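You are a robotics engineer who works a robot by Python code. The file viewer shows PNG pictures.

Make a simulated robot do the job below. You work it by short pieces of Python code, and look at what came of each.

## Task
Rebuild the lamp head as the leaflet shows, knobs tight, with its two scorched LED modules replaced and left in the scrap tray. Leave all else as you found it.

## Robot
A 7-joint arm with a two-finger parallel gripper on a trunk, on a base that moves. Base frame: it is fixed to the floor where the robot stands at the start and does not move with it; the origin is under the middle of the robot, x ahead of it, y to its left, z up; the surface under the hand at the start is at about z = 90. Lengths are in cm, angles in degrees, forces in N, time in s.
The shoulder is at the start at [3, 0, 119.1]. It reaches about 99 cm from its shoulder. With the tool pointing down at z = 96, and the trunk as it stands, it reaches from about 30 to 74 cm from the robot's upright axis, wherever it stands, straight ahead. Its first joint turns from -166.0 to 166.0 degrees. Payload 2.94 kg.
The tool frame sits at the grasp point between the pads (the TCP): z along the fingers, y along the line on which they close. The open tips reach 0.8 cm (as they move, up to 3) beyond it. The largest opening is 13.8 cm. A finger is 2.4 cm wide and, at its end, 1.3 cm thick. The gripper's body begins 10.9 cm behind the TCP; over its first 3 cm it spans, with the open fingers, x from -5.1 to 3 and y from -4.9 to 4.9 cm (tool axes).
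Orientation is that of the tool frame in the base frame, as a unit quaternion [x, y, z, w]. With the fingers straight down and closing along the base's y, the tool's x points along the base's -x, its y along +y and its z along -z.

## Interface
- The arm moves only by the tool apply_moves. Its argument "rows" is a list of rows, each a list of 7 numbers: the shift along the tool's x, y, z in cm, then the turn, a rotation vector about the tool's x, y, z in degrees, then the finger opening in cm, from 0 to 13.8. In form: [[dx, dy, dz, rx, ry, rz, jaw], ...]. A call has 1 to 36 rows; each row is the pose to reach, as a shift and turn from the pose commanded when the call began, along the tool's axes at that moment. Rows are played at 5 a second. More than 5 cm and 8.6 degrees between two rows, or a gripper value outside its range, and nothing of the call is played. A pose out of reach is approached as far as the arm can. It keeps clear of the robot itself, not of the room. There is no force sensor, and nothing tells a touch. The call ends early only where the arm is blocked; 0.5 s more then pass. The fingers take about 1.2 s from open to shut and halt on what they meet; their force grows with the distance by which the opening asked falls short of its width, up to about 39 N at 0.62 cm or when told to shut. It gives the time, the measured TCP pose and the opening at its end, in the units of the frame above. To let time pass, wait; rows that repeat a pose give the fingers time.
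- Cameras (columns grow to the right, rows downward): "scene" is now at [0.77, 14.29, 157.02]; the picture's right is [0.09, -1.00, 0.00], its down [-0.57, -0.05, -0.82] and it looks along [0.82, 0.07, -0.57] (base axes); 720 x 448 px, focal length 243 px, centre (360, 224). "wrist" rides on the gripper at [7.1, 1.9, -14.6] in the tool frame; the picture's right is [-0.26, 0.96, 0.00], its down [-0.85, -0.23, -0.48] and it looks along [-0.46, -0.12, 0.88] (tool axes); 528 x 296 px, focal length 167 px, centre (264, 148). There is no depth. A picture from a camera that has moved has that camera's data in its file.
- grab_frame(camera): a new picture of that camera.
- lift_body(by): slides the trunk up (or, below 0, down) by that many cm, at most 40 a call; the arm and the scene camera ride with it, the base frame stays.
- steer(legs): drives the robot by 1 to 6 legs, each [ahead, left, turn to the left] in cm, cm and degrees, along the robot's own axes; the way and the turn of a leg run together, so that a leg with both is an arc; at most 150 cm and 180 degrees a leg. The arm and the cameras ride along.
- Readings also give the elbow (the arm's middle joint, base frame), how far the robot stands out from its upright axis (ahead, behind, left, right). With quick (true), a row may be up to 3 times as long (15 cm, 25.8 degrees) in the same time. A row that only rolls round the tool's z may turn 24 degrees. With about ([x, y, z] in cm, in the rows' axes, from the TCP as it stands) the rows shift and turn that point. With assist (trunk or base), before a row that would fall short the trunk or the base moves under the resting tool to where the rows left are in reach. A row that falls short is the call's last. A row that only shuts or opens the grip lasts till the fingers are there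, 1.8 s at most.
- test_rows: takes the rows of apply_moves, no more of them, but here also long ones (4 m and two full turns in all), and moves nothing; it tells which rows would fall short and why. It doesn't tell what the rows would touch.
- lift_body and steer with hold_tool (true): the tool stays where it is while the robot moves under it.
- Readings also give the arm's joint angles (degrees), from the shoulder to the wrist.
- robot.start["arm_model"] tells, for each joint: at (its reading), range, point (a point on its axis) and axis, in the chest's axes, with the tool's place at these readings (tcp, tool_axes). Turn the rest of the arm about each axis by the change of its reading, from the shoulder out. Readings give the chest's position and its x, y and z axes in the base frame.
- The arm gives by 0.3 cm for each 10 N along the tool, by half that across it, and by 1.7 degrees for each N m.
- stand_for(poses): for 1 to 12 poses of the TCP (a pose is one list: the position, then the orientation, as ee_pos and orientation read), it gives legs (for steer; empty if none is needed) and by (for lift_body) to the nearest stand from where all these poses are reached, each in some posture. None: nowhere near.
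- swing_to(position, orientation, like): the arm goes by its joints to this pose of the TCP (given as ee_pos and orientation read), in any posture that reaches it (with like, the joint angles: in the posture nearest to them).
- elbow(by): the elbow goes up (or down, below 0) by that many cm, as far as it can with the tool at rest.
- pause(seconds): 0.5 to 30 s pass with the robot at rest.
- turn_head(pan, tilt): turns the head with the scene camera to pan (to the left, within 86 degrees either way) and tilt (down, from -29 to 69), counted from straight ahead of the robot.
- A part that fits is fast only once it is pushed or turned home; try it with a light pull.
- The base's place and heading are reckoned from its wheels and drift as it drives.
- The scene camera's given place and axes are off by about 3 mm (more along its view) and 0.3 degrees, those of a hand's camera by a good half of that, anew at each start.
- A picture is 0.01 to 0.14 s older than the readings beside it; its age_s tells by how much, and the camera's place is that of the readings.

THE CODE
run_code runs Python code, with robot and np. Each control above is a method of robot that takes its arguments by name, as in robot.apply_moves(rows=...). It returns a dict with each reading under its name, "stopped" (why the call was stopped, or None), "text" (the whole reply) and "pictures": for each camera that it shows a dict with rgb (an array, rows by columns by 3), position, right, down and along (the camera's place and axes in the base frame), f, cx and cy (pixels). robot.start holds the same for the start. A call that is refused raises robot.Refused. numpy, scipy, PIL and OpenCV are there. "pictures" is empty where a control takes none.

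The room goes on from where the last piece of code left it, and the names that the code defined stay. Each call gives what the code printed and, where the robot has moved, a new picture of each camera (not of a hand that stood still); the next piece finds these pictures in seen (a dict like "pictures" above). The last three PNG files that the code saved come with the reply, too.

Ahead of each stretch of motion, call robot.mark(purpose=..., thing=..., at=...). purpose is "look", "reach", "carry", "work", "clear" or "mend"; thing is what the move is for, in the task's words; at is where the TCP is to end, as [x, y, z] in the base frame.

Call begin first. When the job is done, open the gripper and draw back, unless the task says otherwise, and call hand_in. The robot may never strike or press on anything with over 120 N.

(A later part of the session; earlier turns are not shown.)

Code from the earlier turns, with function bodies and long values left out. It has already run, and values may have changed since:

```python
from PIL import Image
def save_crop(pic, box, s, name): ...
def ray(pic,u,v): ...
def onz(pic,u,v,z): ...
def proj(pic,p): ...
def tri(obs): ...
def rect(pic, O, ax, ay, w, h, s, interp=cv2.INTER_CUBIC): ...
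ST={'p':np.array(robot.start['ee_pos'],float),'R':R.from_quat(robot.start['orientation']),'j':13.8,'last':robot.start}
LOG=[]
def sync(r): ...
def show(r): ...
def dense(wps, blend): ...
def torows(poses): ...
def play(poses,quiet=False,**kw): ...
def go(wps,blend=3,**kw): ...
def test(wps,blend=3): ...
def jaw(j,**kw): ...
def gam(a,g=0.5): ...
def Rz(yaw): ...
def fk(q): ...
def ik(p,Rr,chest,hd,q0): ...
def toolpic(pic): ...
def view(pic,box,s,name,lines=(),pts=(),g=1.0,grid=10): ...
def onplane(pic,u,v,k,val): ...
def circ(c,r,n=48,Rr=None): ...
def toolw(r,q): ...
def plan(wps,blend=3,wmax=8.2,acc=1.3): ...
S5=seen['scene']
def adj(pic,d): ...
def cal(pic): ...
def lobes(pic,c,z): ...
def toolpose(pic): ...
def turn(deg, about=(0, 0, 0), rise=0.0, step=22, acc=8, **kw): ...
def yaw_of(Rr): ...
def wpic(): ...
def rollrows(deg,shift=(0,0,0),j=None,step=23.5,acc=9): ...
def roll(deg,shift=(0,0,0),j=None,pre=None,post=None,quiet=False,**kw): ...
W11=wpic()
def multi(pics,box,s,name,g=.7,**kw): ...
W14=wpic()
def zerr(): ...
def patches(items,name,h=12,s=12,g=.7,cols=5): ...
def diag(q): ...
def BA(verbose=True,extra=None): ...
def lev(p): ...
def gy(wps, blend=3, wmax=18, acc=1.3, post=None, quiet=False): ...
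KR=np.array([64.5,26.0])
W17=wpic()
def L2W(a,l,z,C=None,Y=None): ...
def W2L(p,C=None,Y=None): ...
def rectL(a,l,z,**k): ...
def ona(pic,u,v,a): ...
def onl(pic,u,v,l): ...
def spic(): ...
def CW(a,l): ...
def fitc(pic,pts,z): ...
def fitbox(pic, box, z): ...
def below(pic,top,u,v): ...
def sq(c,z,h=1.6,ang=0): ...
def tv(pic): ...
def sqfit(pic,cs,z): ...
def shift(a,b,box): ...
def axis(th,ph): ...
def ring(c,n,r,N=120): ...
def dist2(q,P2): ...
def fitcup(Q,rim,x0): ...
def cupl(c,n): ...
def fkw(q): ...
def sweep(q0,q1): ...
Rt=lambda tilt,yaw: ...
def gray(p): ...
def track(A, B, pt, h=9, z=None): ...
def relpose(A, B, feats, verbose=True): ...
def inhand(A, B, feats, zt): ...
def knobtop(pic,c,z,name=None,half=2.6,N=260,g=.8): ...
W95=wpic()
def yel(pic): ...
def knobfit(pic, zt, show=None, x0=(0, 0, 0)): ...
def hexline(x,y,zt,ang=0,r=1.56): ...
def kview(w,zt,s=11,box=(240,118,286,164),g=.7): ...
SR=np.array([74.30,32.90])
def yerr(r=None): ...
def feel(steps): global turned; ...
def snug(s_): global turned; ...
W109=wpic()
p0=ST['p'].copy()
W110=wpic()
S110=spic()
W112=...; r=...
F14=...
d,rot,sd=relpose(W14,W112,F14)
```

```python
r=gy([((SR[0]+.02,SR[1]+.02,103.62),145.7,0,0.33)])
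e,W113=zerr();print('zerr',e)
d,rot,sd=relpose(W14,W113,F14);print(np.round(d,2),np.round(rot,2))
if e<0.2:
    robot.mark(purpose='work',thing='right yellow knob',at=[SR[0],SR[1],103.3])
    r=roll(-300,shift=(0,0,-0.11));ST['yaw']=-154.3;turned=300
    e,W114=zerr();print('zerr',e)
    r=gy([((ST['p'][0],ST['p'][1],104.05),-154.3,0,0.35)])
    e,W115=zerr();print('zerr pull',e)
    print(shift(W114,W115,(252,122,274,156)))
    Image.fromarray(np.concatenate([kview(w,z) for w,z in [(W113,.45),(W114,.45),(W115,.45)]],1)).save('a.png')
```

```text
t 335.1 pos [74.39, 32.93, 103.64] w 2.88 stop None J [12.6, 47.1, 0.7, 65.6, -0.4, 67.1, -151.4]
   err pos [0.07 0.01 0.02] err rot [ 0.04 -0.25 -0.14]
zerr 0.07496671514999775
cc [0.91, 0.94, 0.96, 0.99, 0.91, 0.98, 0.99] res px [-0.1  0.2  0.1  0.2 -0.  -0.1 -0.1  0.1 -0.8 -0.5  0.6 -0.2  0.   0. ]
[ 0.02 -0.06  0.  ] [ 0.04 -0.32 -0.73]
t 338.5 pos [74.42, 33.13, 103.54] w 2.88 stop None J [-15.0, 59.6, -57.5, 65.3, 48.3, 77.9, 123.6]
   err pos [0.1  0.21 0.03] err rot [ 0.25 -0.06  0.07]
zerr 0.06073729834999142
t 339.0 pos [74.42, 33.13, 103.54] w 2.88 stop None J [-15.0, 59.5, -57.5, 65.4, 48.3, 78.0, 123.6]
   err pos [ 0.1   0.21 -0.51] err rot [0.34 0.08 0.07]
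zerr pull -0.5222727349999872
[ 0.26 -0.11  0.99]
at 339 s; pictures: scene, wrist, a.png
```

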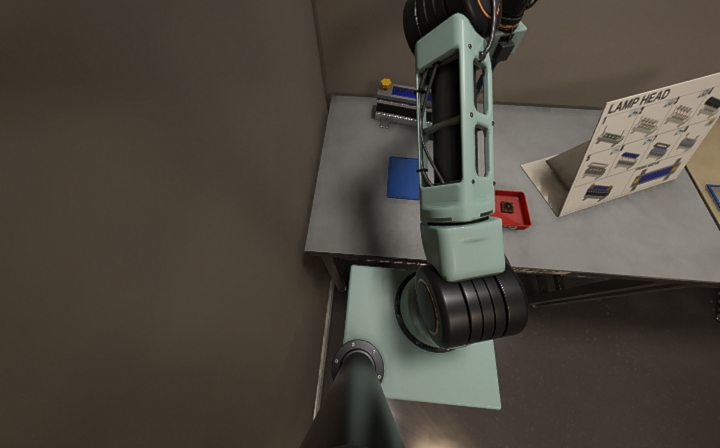

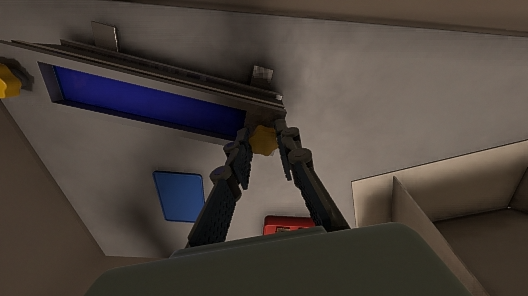

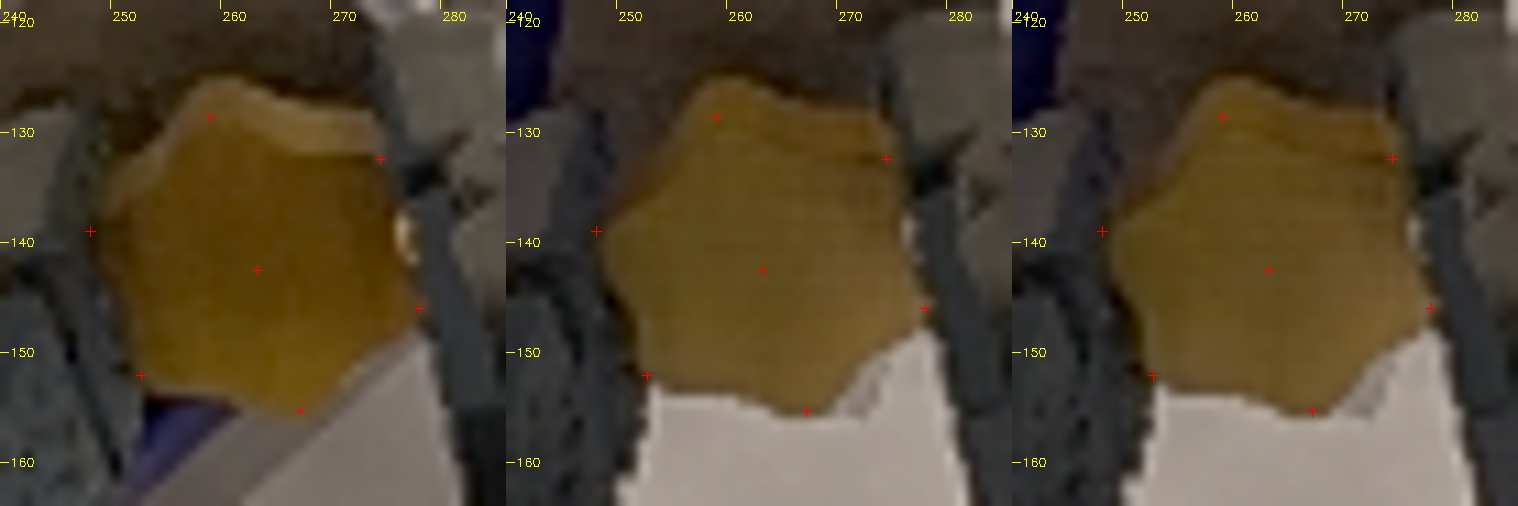

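```python
zc=103.86
ok=True
for k in range(4):
    r=roll(300,shift=(0,0,zc-ST['p'][2]),pre=4.3,post=0,quiet=True);ST['yaw']=145.7
    print('regrip',r['ee_pos'],r['width'],round(yerr(),2))
    if r['stopped'] or not 2.75<r['width']<3.0: ok=False;break
    a=300 if k<3 else 255
    r=roll(-a,shift=(0,0,-0.105*a/300),quiet=True);ST['yaw']-=a;turned+=a;zc-=0.1
    e,w=zerr();print(turned,r['ee_pos'],r['width'],'yaw err',round(yerr(),2),'zerr',round(e,2))
    if r['stopped'] or abs(yerr())>0.9 or r['width']>2.95: ok=False;break
W116=wpic()
print(ok,ST['yaw'],r['joint angles'],r["joints allow a turn about the tool's z of"])
Image.fromarray(np.concatenate([kview(w,z) for w,z in [(W114,.45),(W116,.6)]],1)).save('a.png')
```

```text
regrip [74.42, 32.92, 103.69] 2.88 0.0
600 [74.36, 33.1, 103.59] 2.88 yaw err 0.07 zerr -0.22
regrip [74.43, 32.87, 103.64] 2.88 0.11
900 [74.45, 33.03, 103.55] 2.88 yaw err -0.05 zerr -0.14
regrip [74.37, 32.84, 103.47] 2.88 0.22
1200 [74.41, 33.01, 103.45] 2.88 yaw err -0.16 zerr -0.13
regrip [74.43, 32.85, 103.32] 2.88 -0.14
1455 [74.39, 33.09, 103.2] 2.88 yaw err 0.34 zerr -0.25
True -109.30000000000001 [-13.2, 57.0, -51.5, 65.9, 42.9, 75.1, 80.6] [100.0, -290.0]
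at 371 s; pictures: scene, wrist, a.png
```

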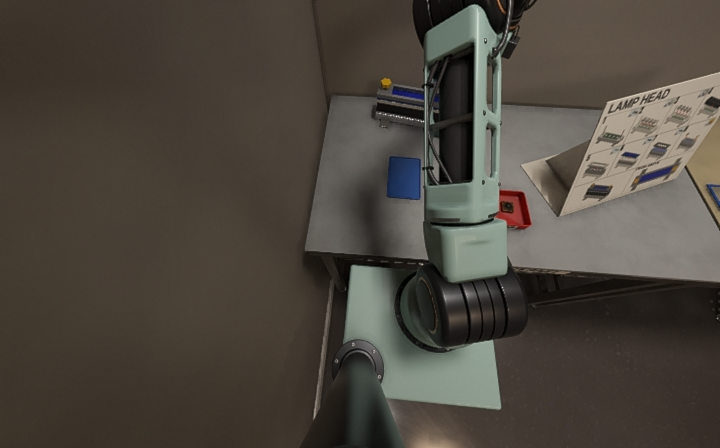

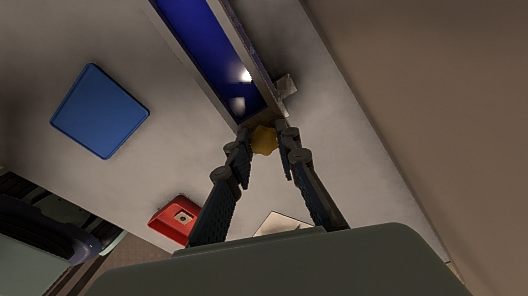

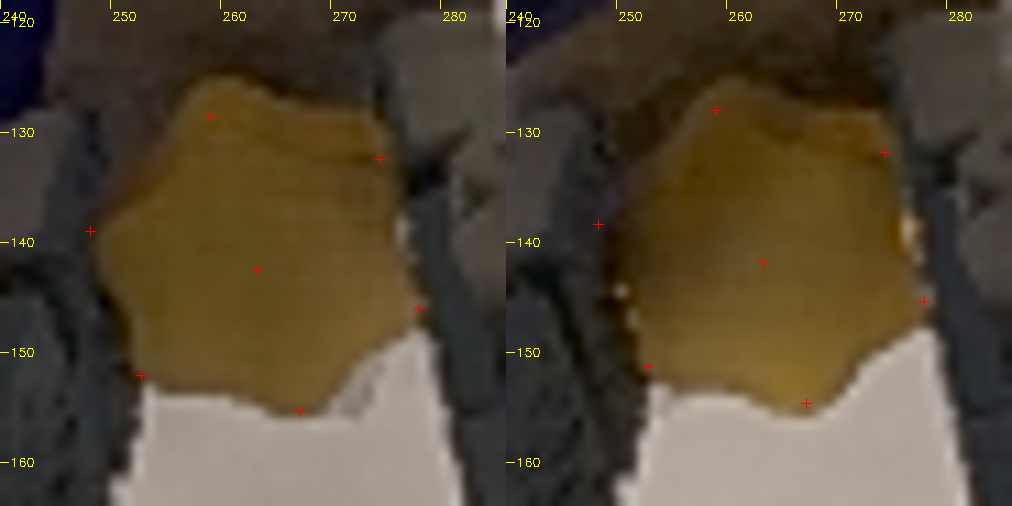

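```python
ye,W117,r=snug(38)
if ye<1.75 and r['width']<2.92:
    ye,W118,r=snug(14)
else: W118=W117
Image.fromarray(np.concatenate([kview(w,z) for w,z in [(W116,.6),(W117,.6),(W118,.6)]],1)).save('a.png')
for w in (W116,W117,W118): print(knobfit(w,0.6))
```

```text
1493 yaw -147.3 [74.52, 33.05, 103.28] 2.88 yaw err 1.19 J7 116.0 None
1507 yaw -161.3 [74.56, 33.03, 103.28] 2.92 yaw err 1.64 J7 129.1 None
[  0.12  -0.     3.08   1.54   0.05 118.42]
[ 0.04 -0.01  1.83  1.5   0.05 81.08]
[-0.04 -0.03  0.01  1.47  0.08 55.08]
at 373 s; pictures: scene, wrist, a.png
```

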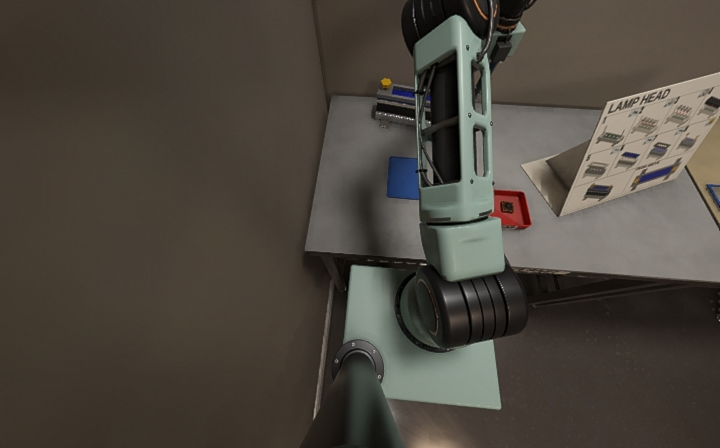

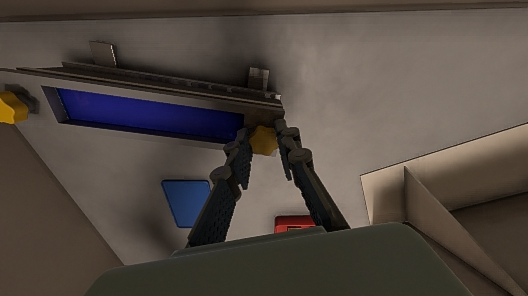

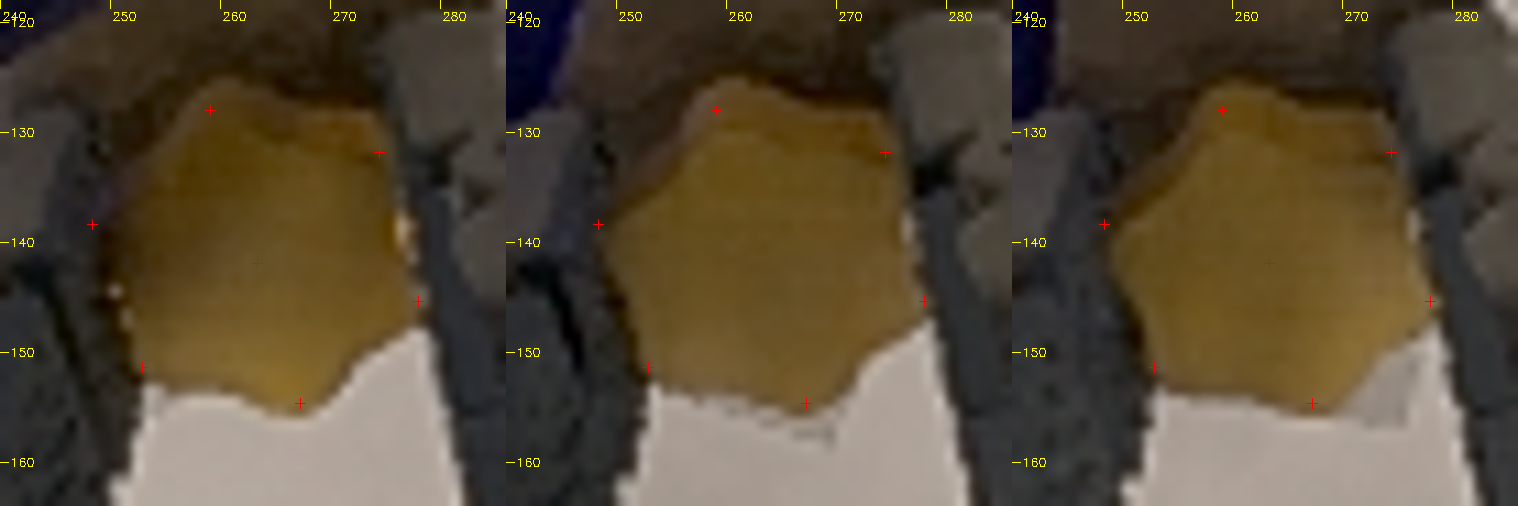

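```python
robot.mark(purpose='clear',thing='right yellow knob',at=[58,30,114])
r=jaw(5.5)
W119=wpic()
p0=ST['p'].copy()
r=gy([((p0[0],p0[1],109.5),ST['yaw'],5.5,2.8),((58,30,114),-50,8.0,4.0)],blend=2.0)
W120=wpic();S120=spic()
view(cal(S120),(360,60,540,240),6,'a.png',g=.7)
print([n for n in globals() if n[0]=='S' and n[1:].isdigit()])
```

```text
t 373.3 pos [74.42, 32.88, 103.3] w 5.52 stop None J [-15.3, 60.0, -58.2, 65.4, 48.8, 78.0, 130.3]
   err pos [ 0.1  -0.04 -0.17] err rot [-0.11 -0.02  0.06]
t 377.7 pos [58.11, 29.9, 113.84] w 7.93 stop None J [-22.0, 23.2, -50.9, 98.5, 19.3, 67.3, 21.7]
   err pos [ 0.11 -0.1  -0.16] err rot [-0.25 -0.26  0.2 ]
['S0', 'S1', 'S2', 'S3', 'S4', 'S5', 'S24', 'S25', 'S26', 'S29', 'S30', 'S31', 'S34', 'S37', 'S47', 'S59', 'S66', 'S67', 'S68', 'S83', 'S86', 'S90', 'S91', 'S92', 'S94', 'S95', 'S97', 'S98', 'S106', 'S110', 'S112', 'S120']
at 378 s; pictures: scene, wrist, a.png
```

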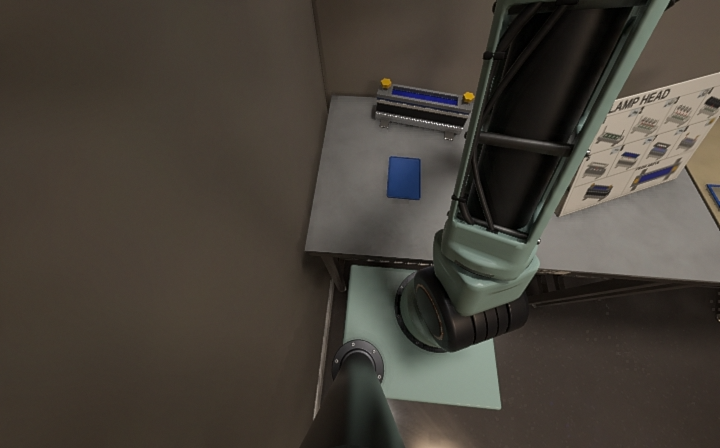

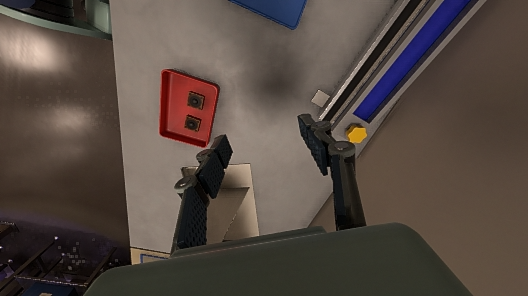

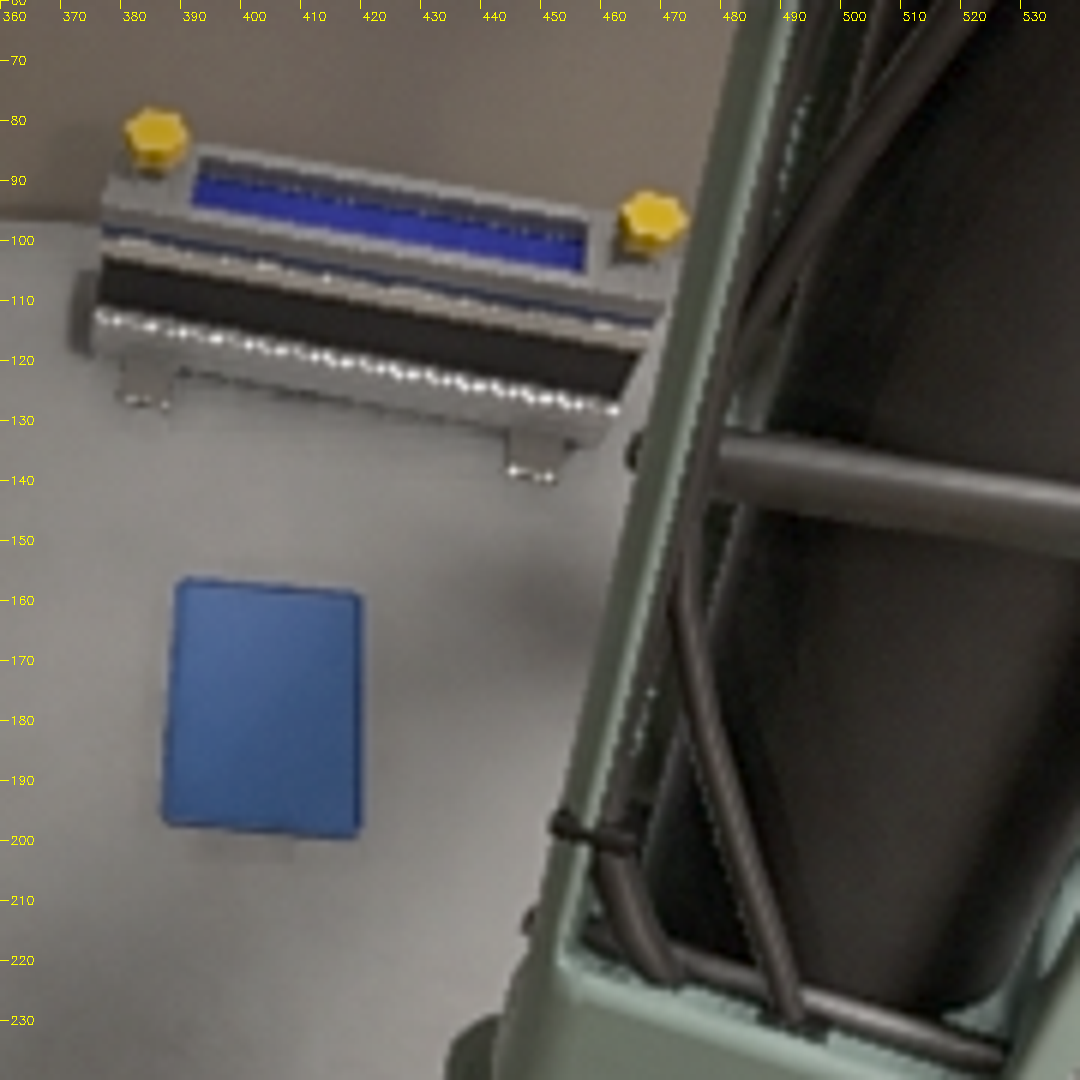

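```python
for n in ['S0','S1','S2','S3','S4','S5','S120']:
    print(n,np.round(globals()[n]['position'],1),np.round(globals()[n]['along'],2))
Image.fromarray(np.concatenate([view(cal(s),(365,70,485,145),10,None,g=.7) for s in (S5,S120)],0)).save('a.png')
view(cal(S110),(550,70,720,220),7,'b.png',g=.9,grid=0)
view(cal(W120),(140,0,480,170),4,'c.png',g=.7,grid=0)
```

```text
S0 [  0.8  14.3 157. ] [ 0.82  0.07 -0.57]
S1 [  0.8  14.3 157. ] [ 0.82  0.07 -0.57]
S2 [ -2.1  14.  152.9] [ 0.4   0.03 -0.91]
S3 [  0.8  52.4 152.9] [ 0.4   0.08 -0.91]
S4 [  5.8  53.  152.9] [ 0.4   0.08 -0.91]
S5 [  5.8  53.  152.8] [ 0.4   0.08 -0.91]
S120 [  5.8  52.9 152.9] [ 0.4   0.08 -0.91]
at 378 s; pictures: a.png, b.png, c.png
```

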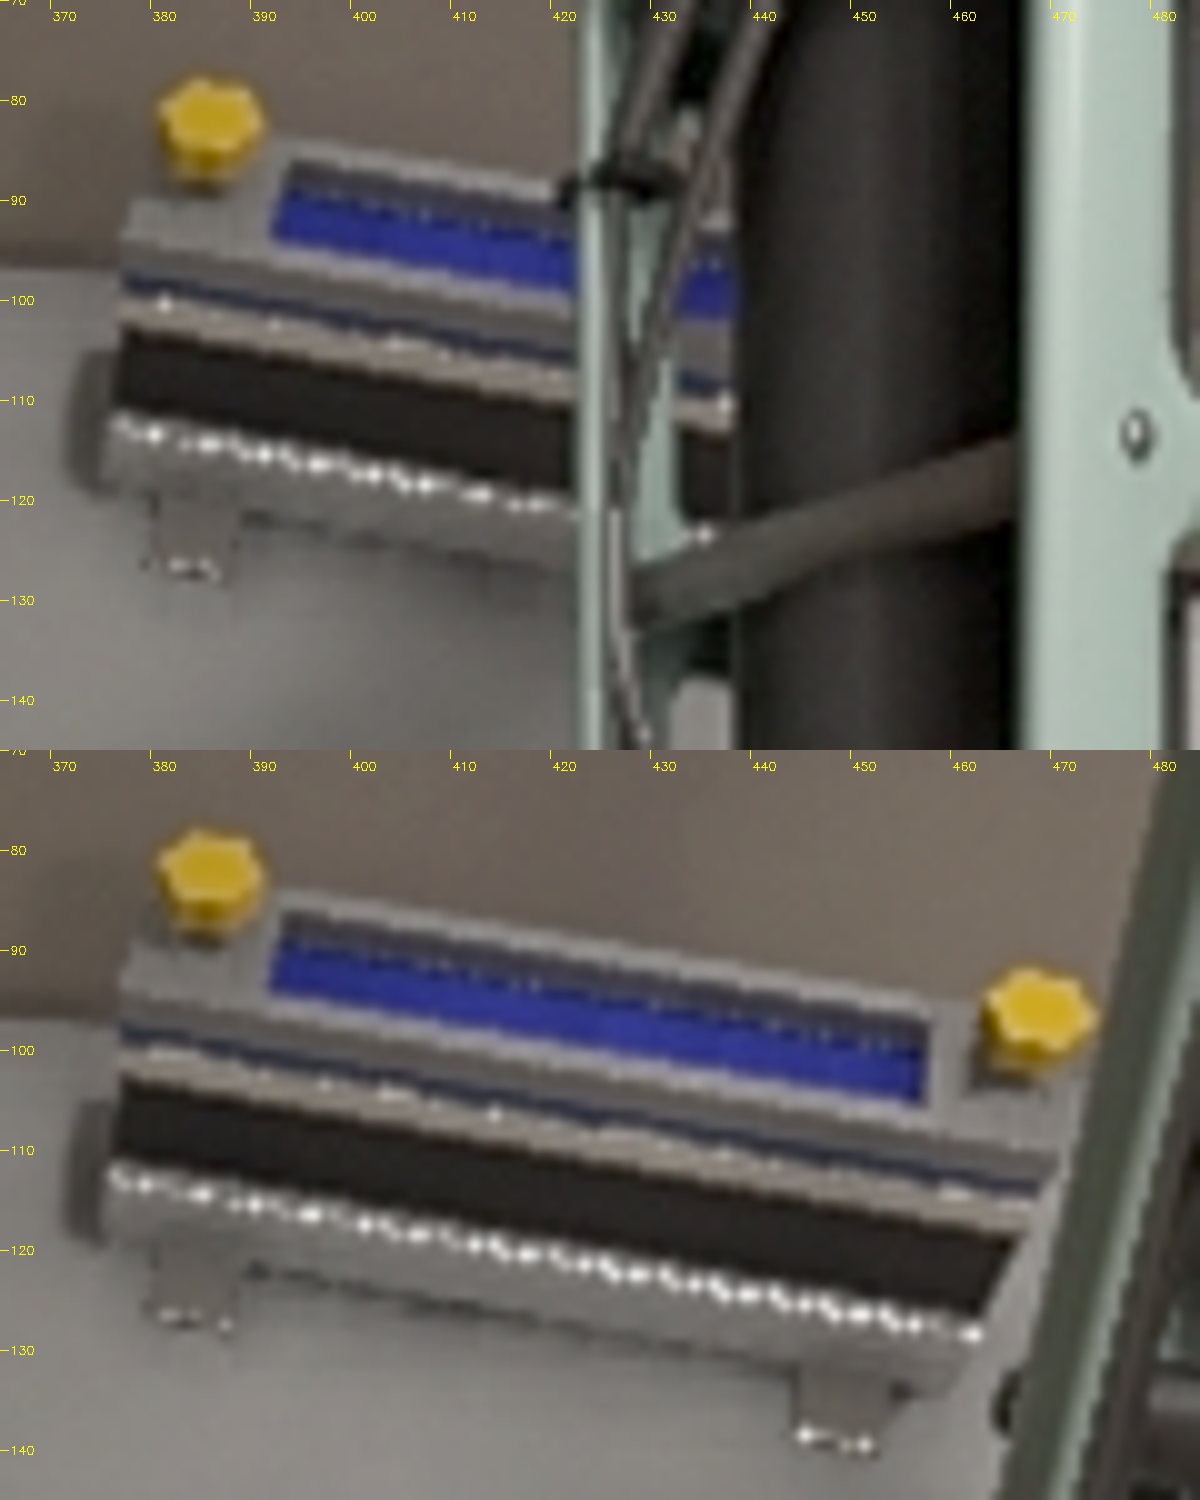

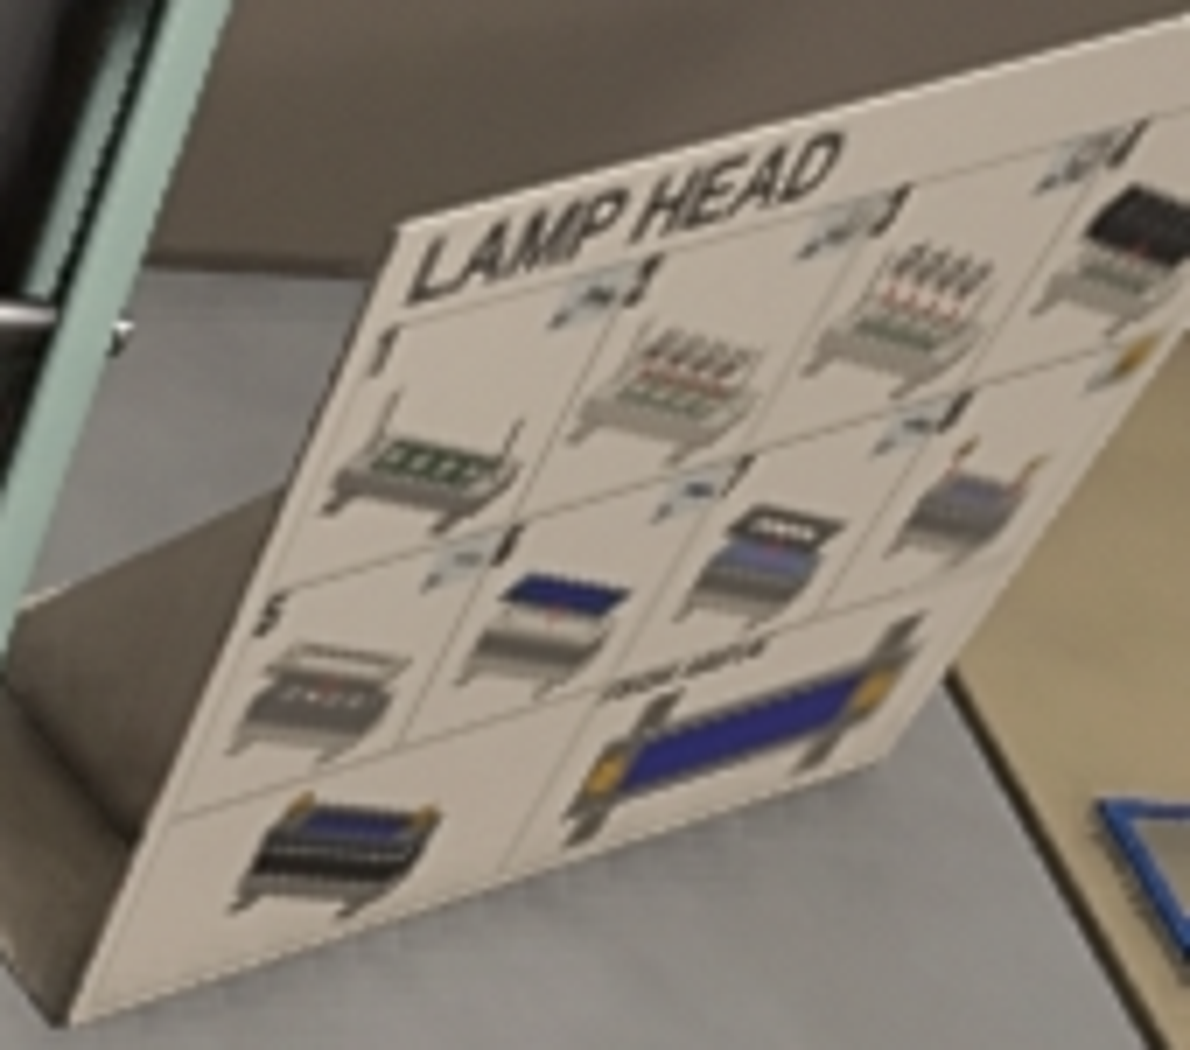

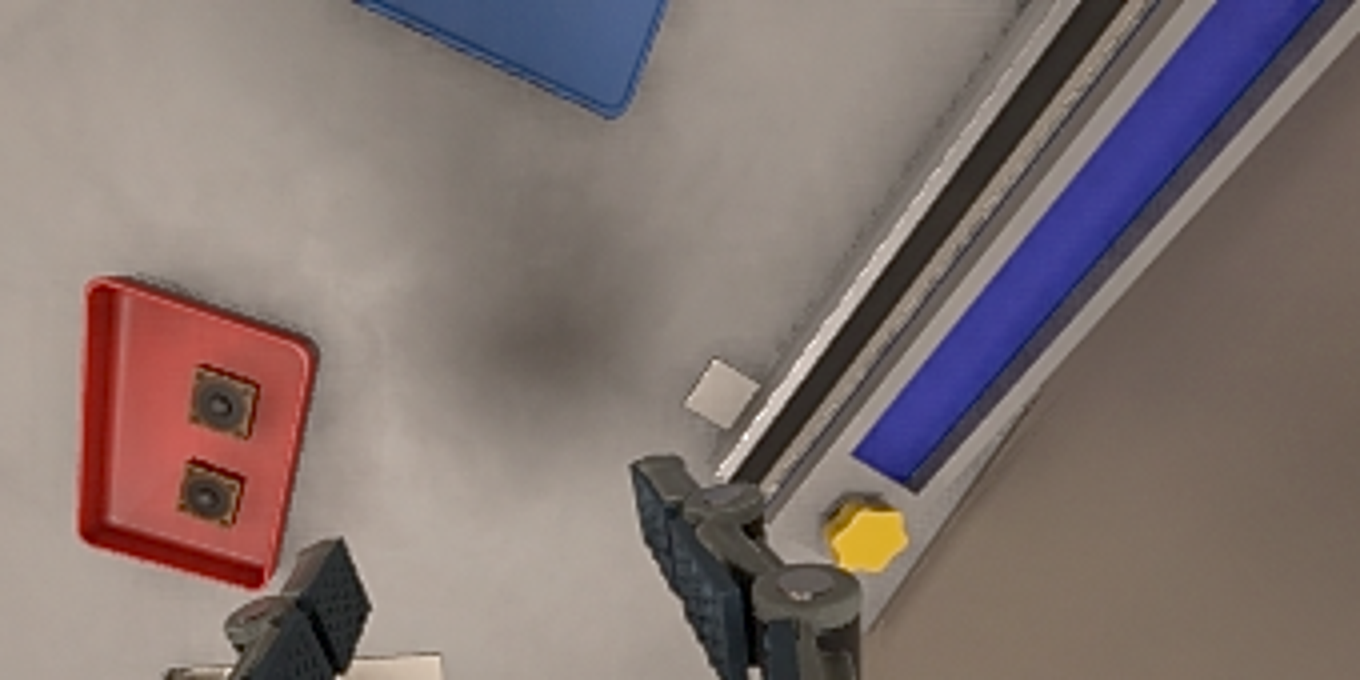

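Request:
hand_in()

```text
Handed in.
```

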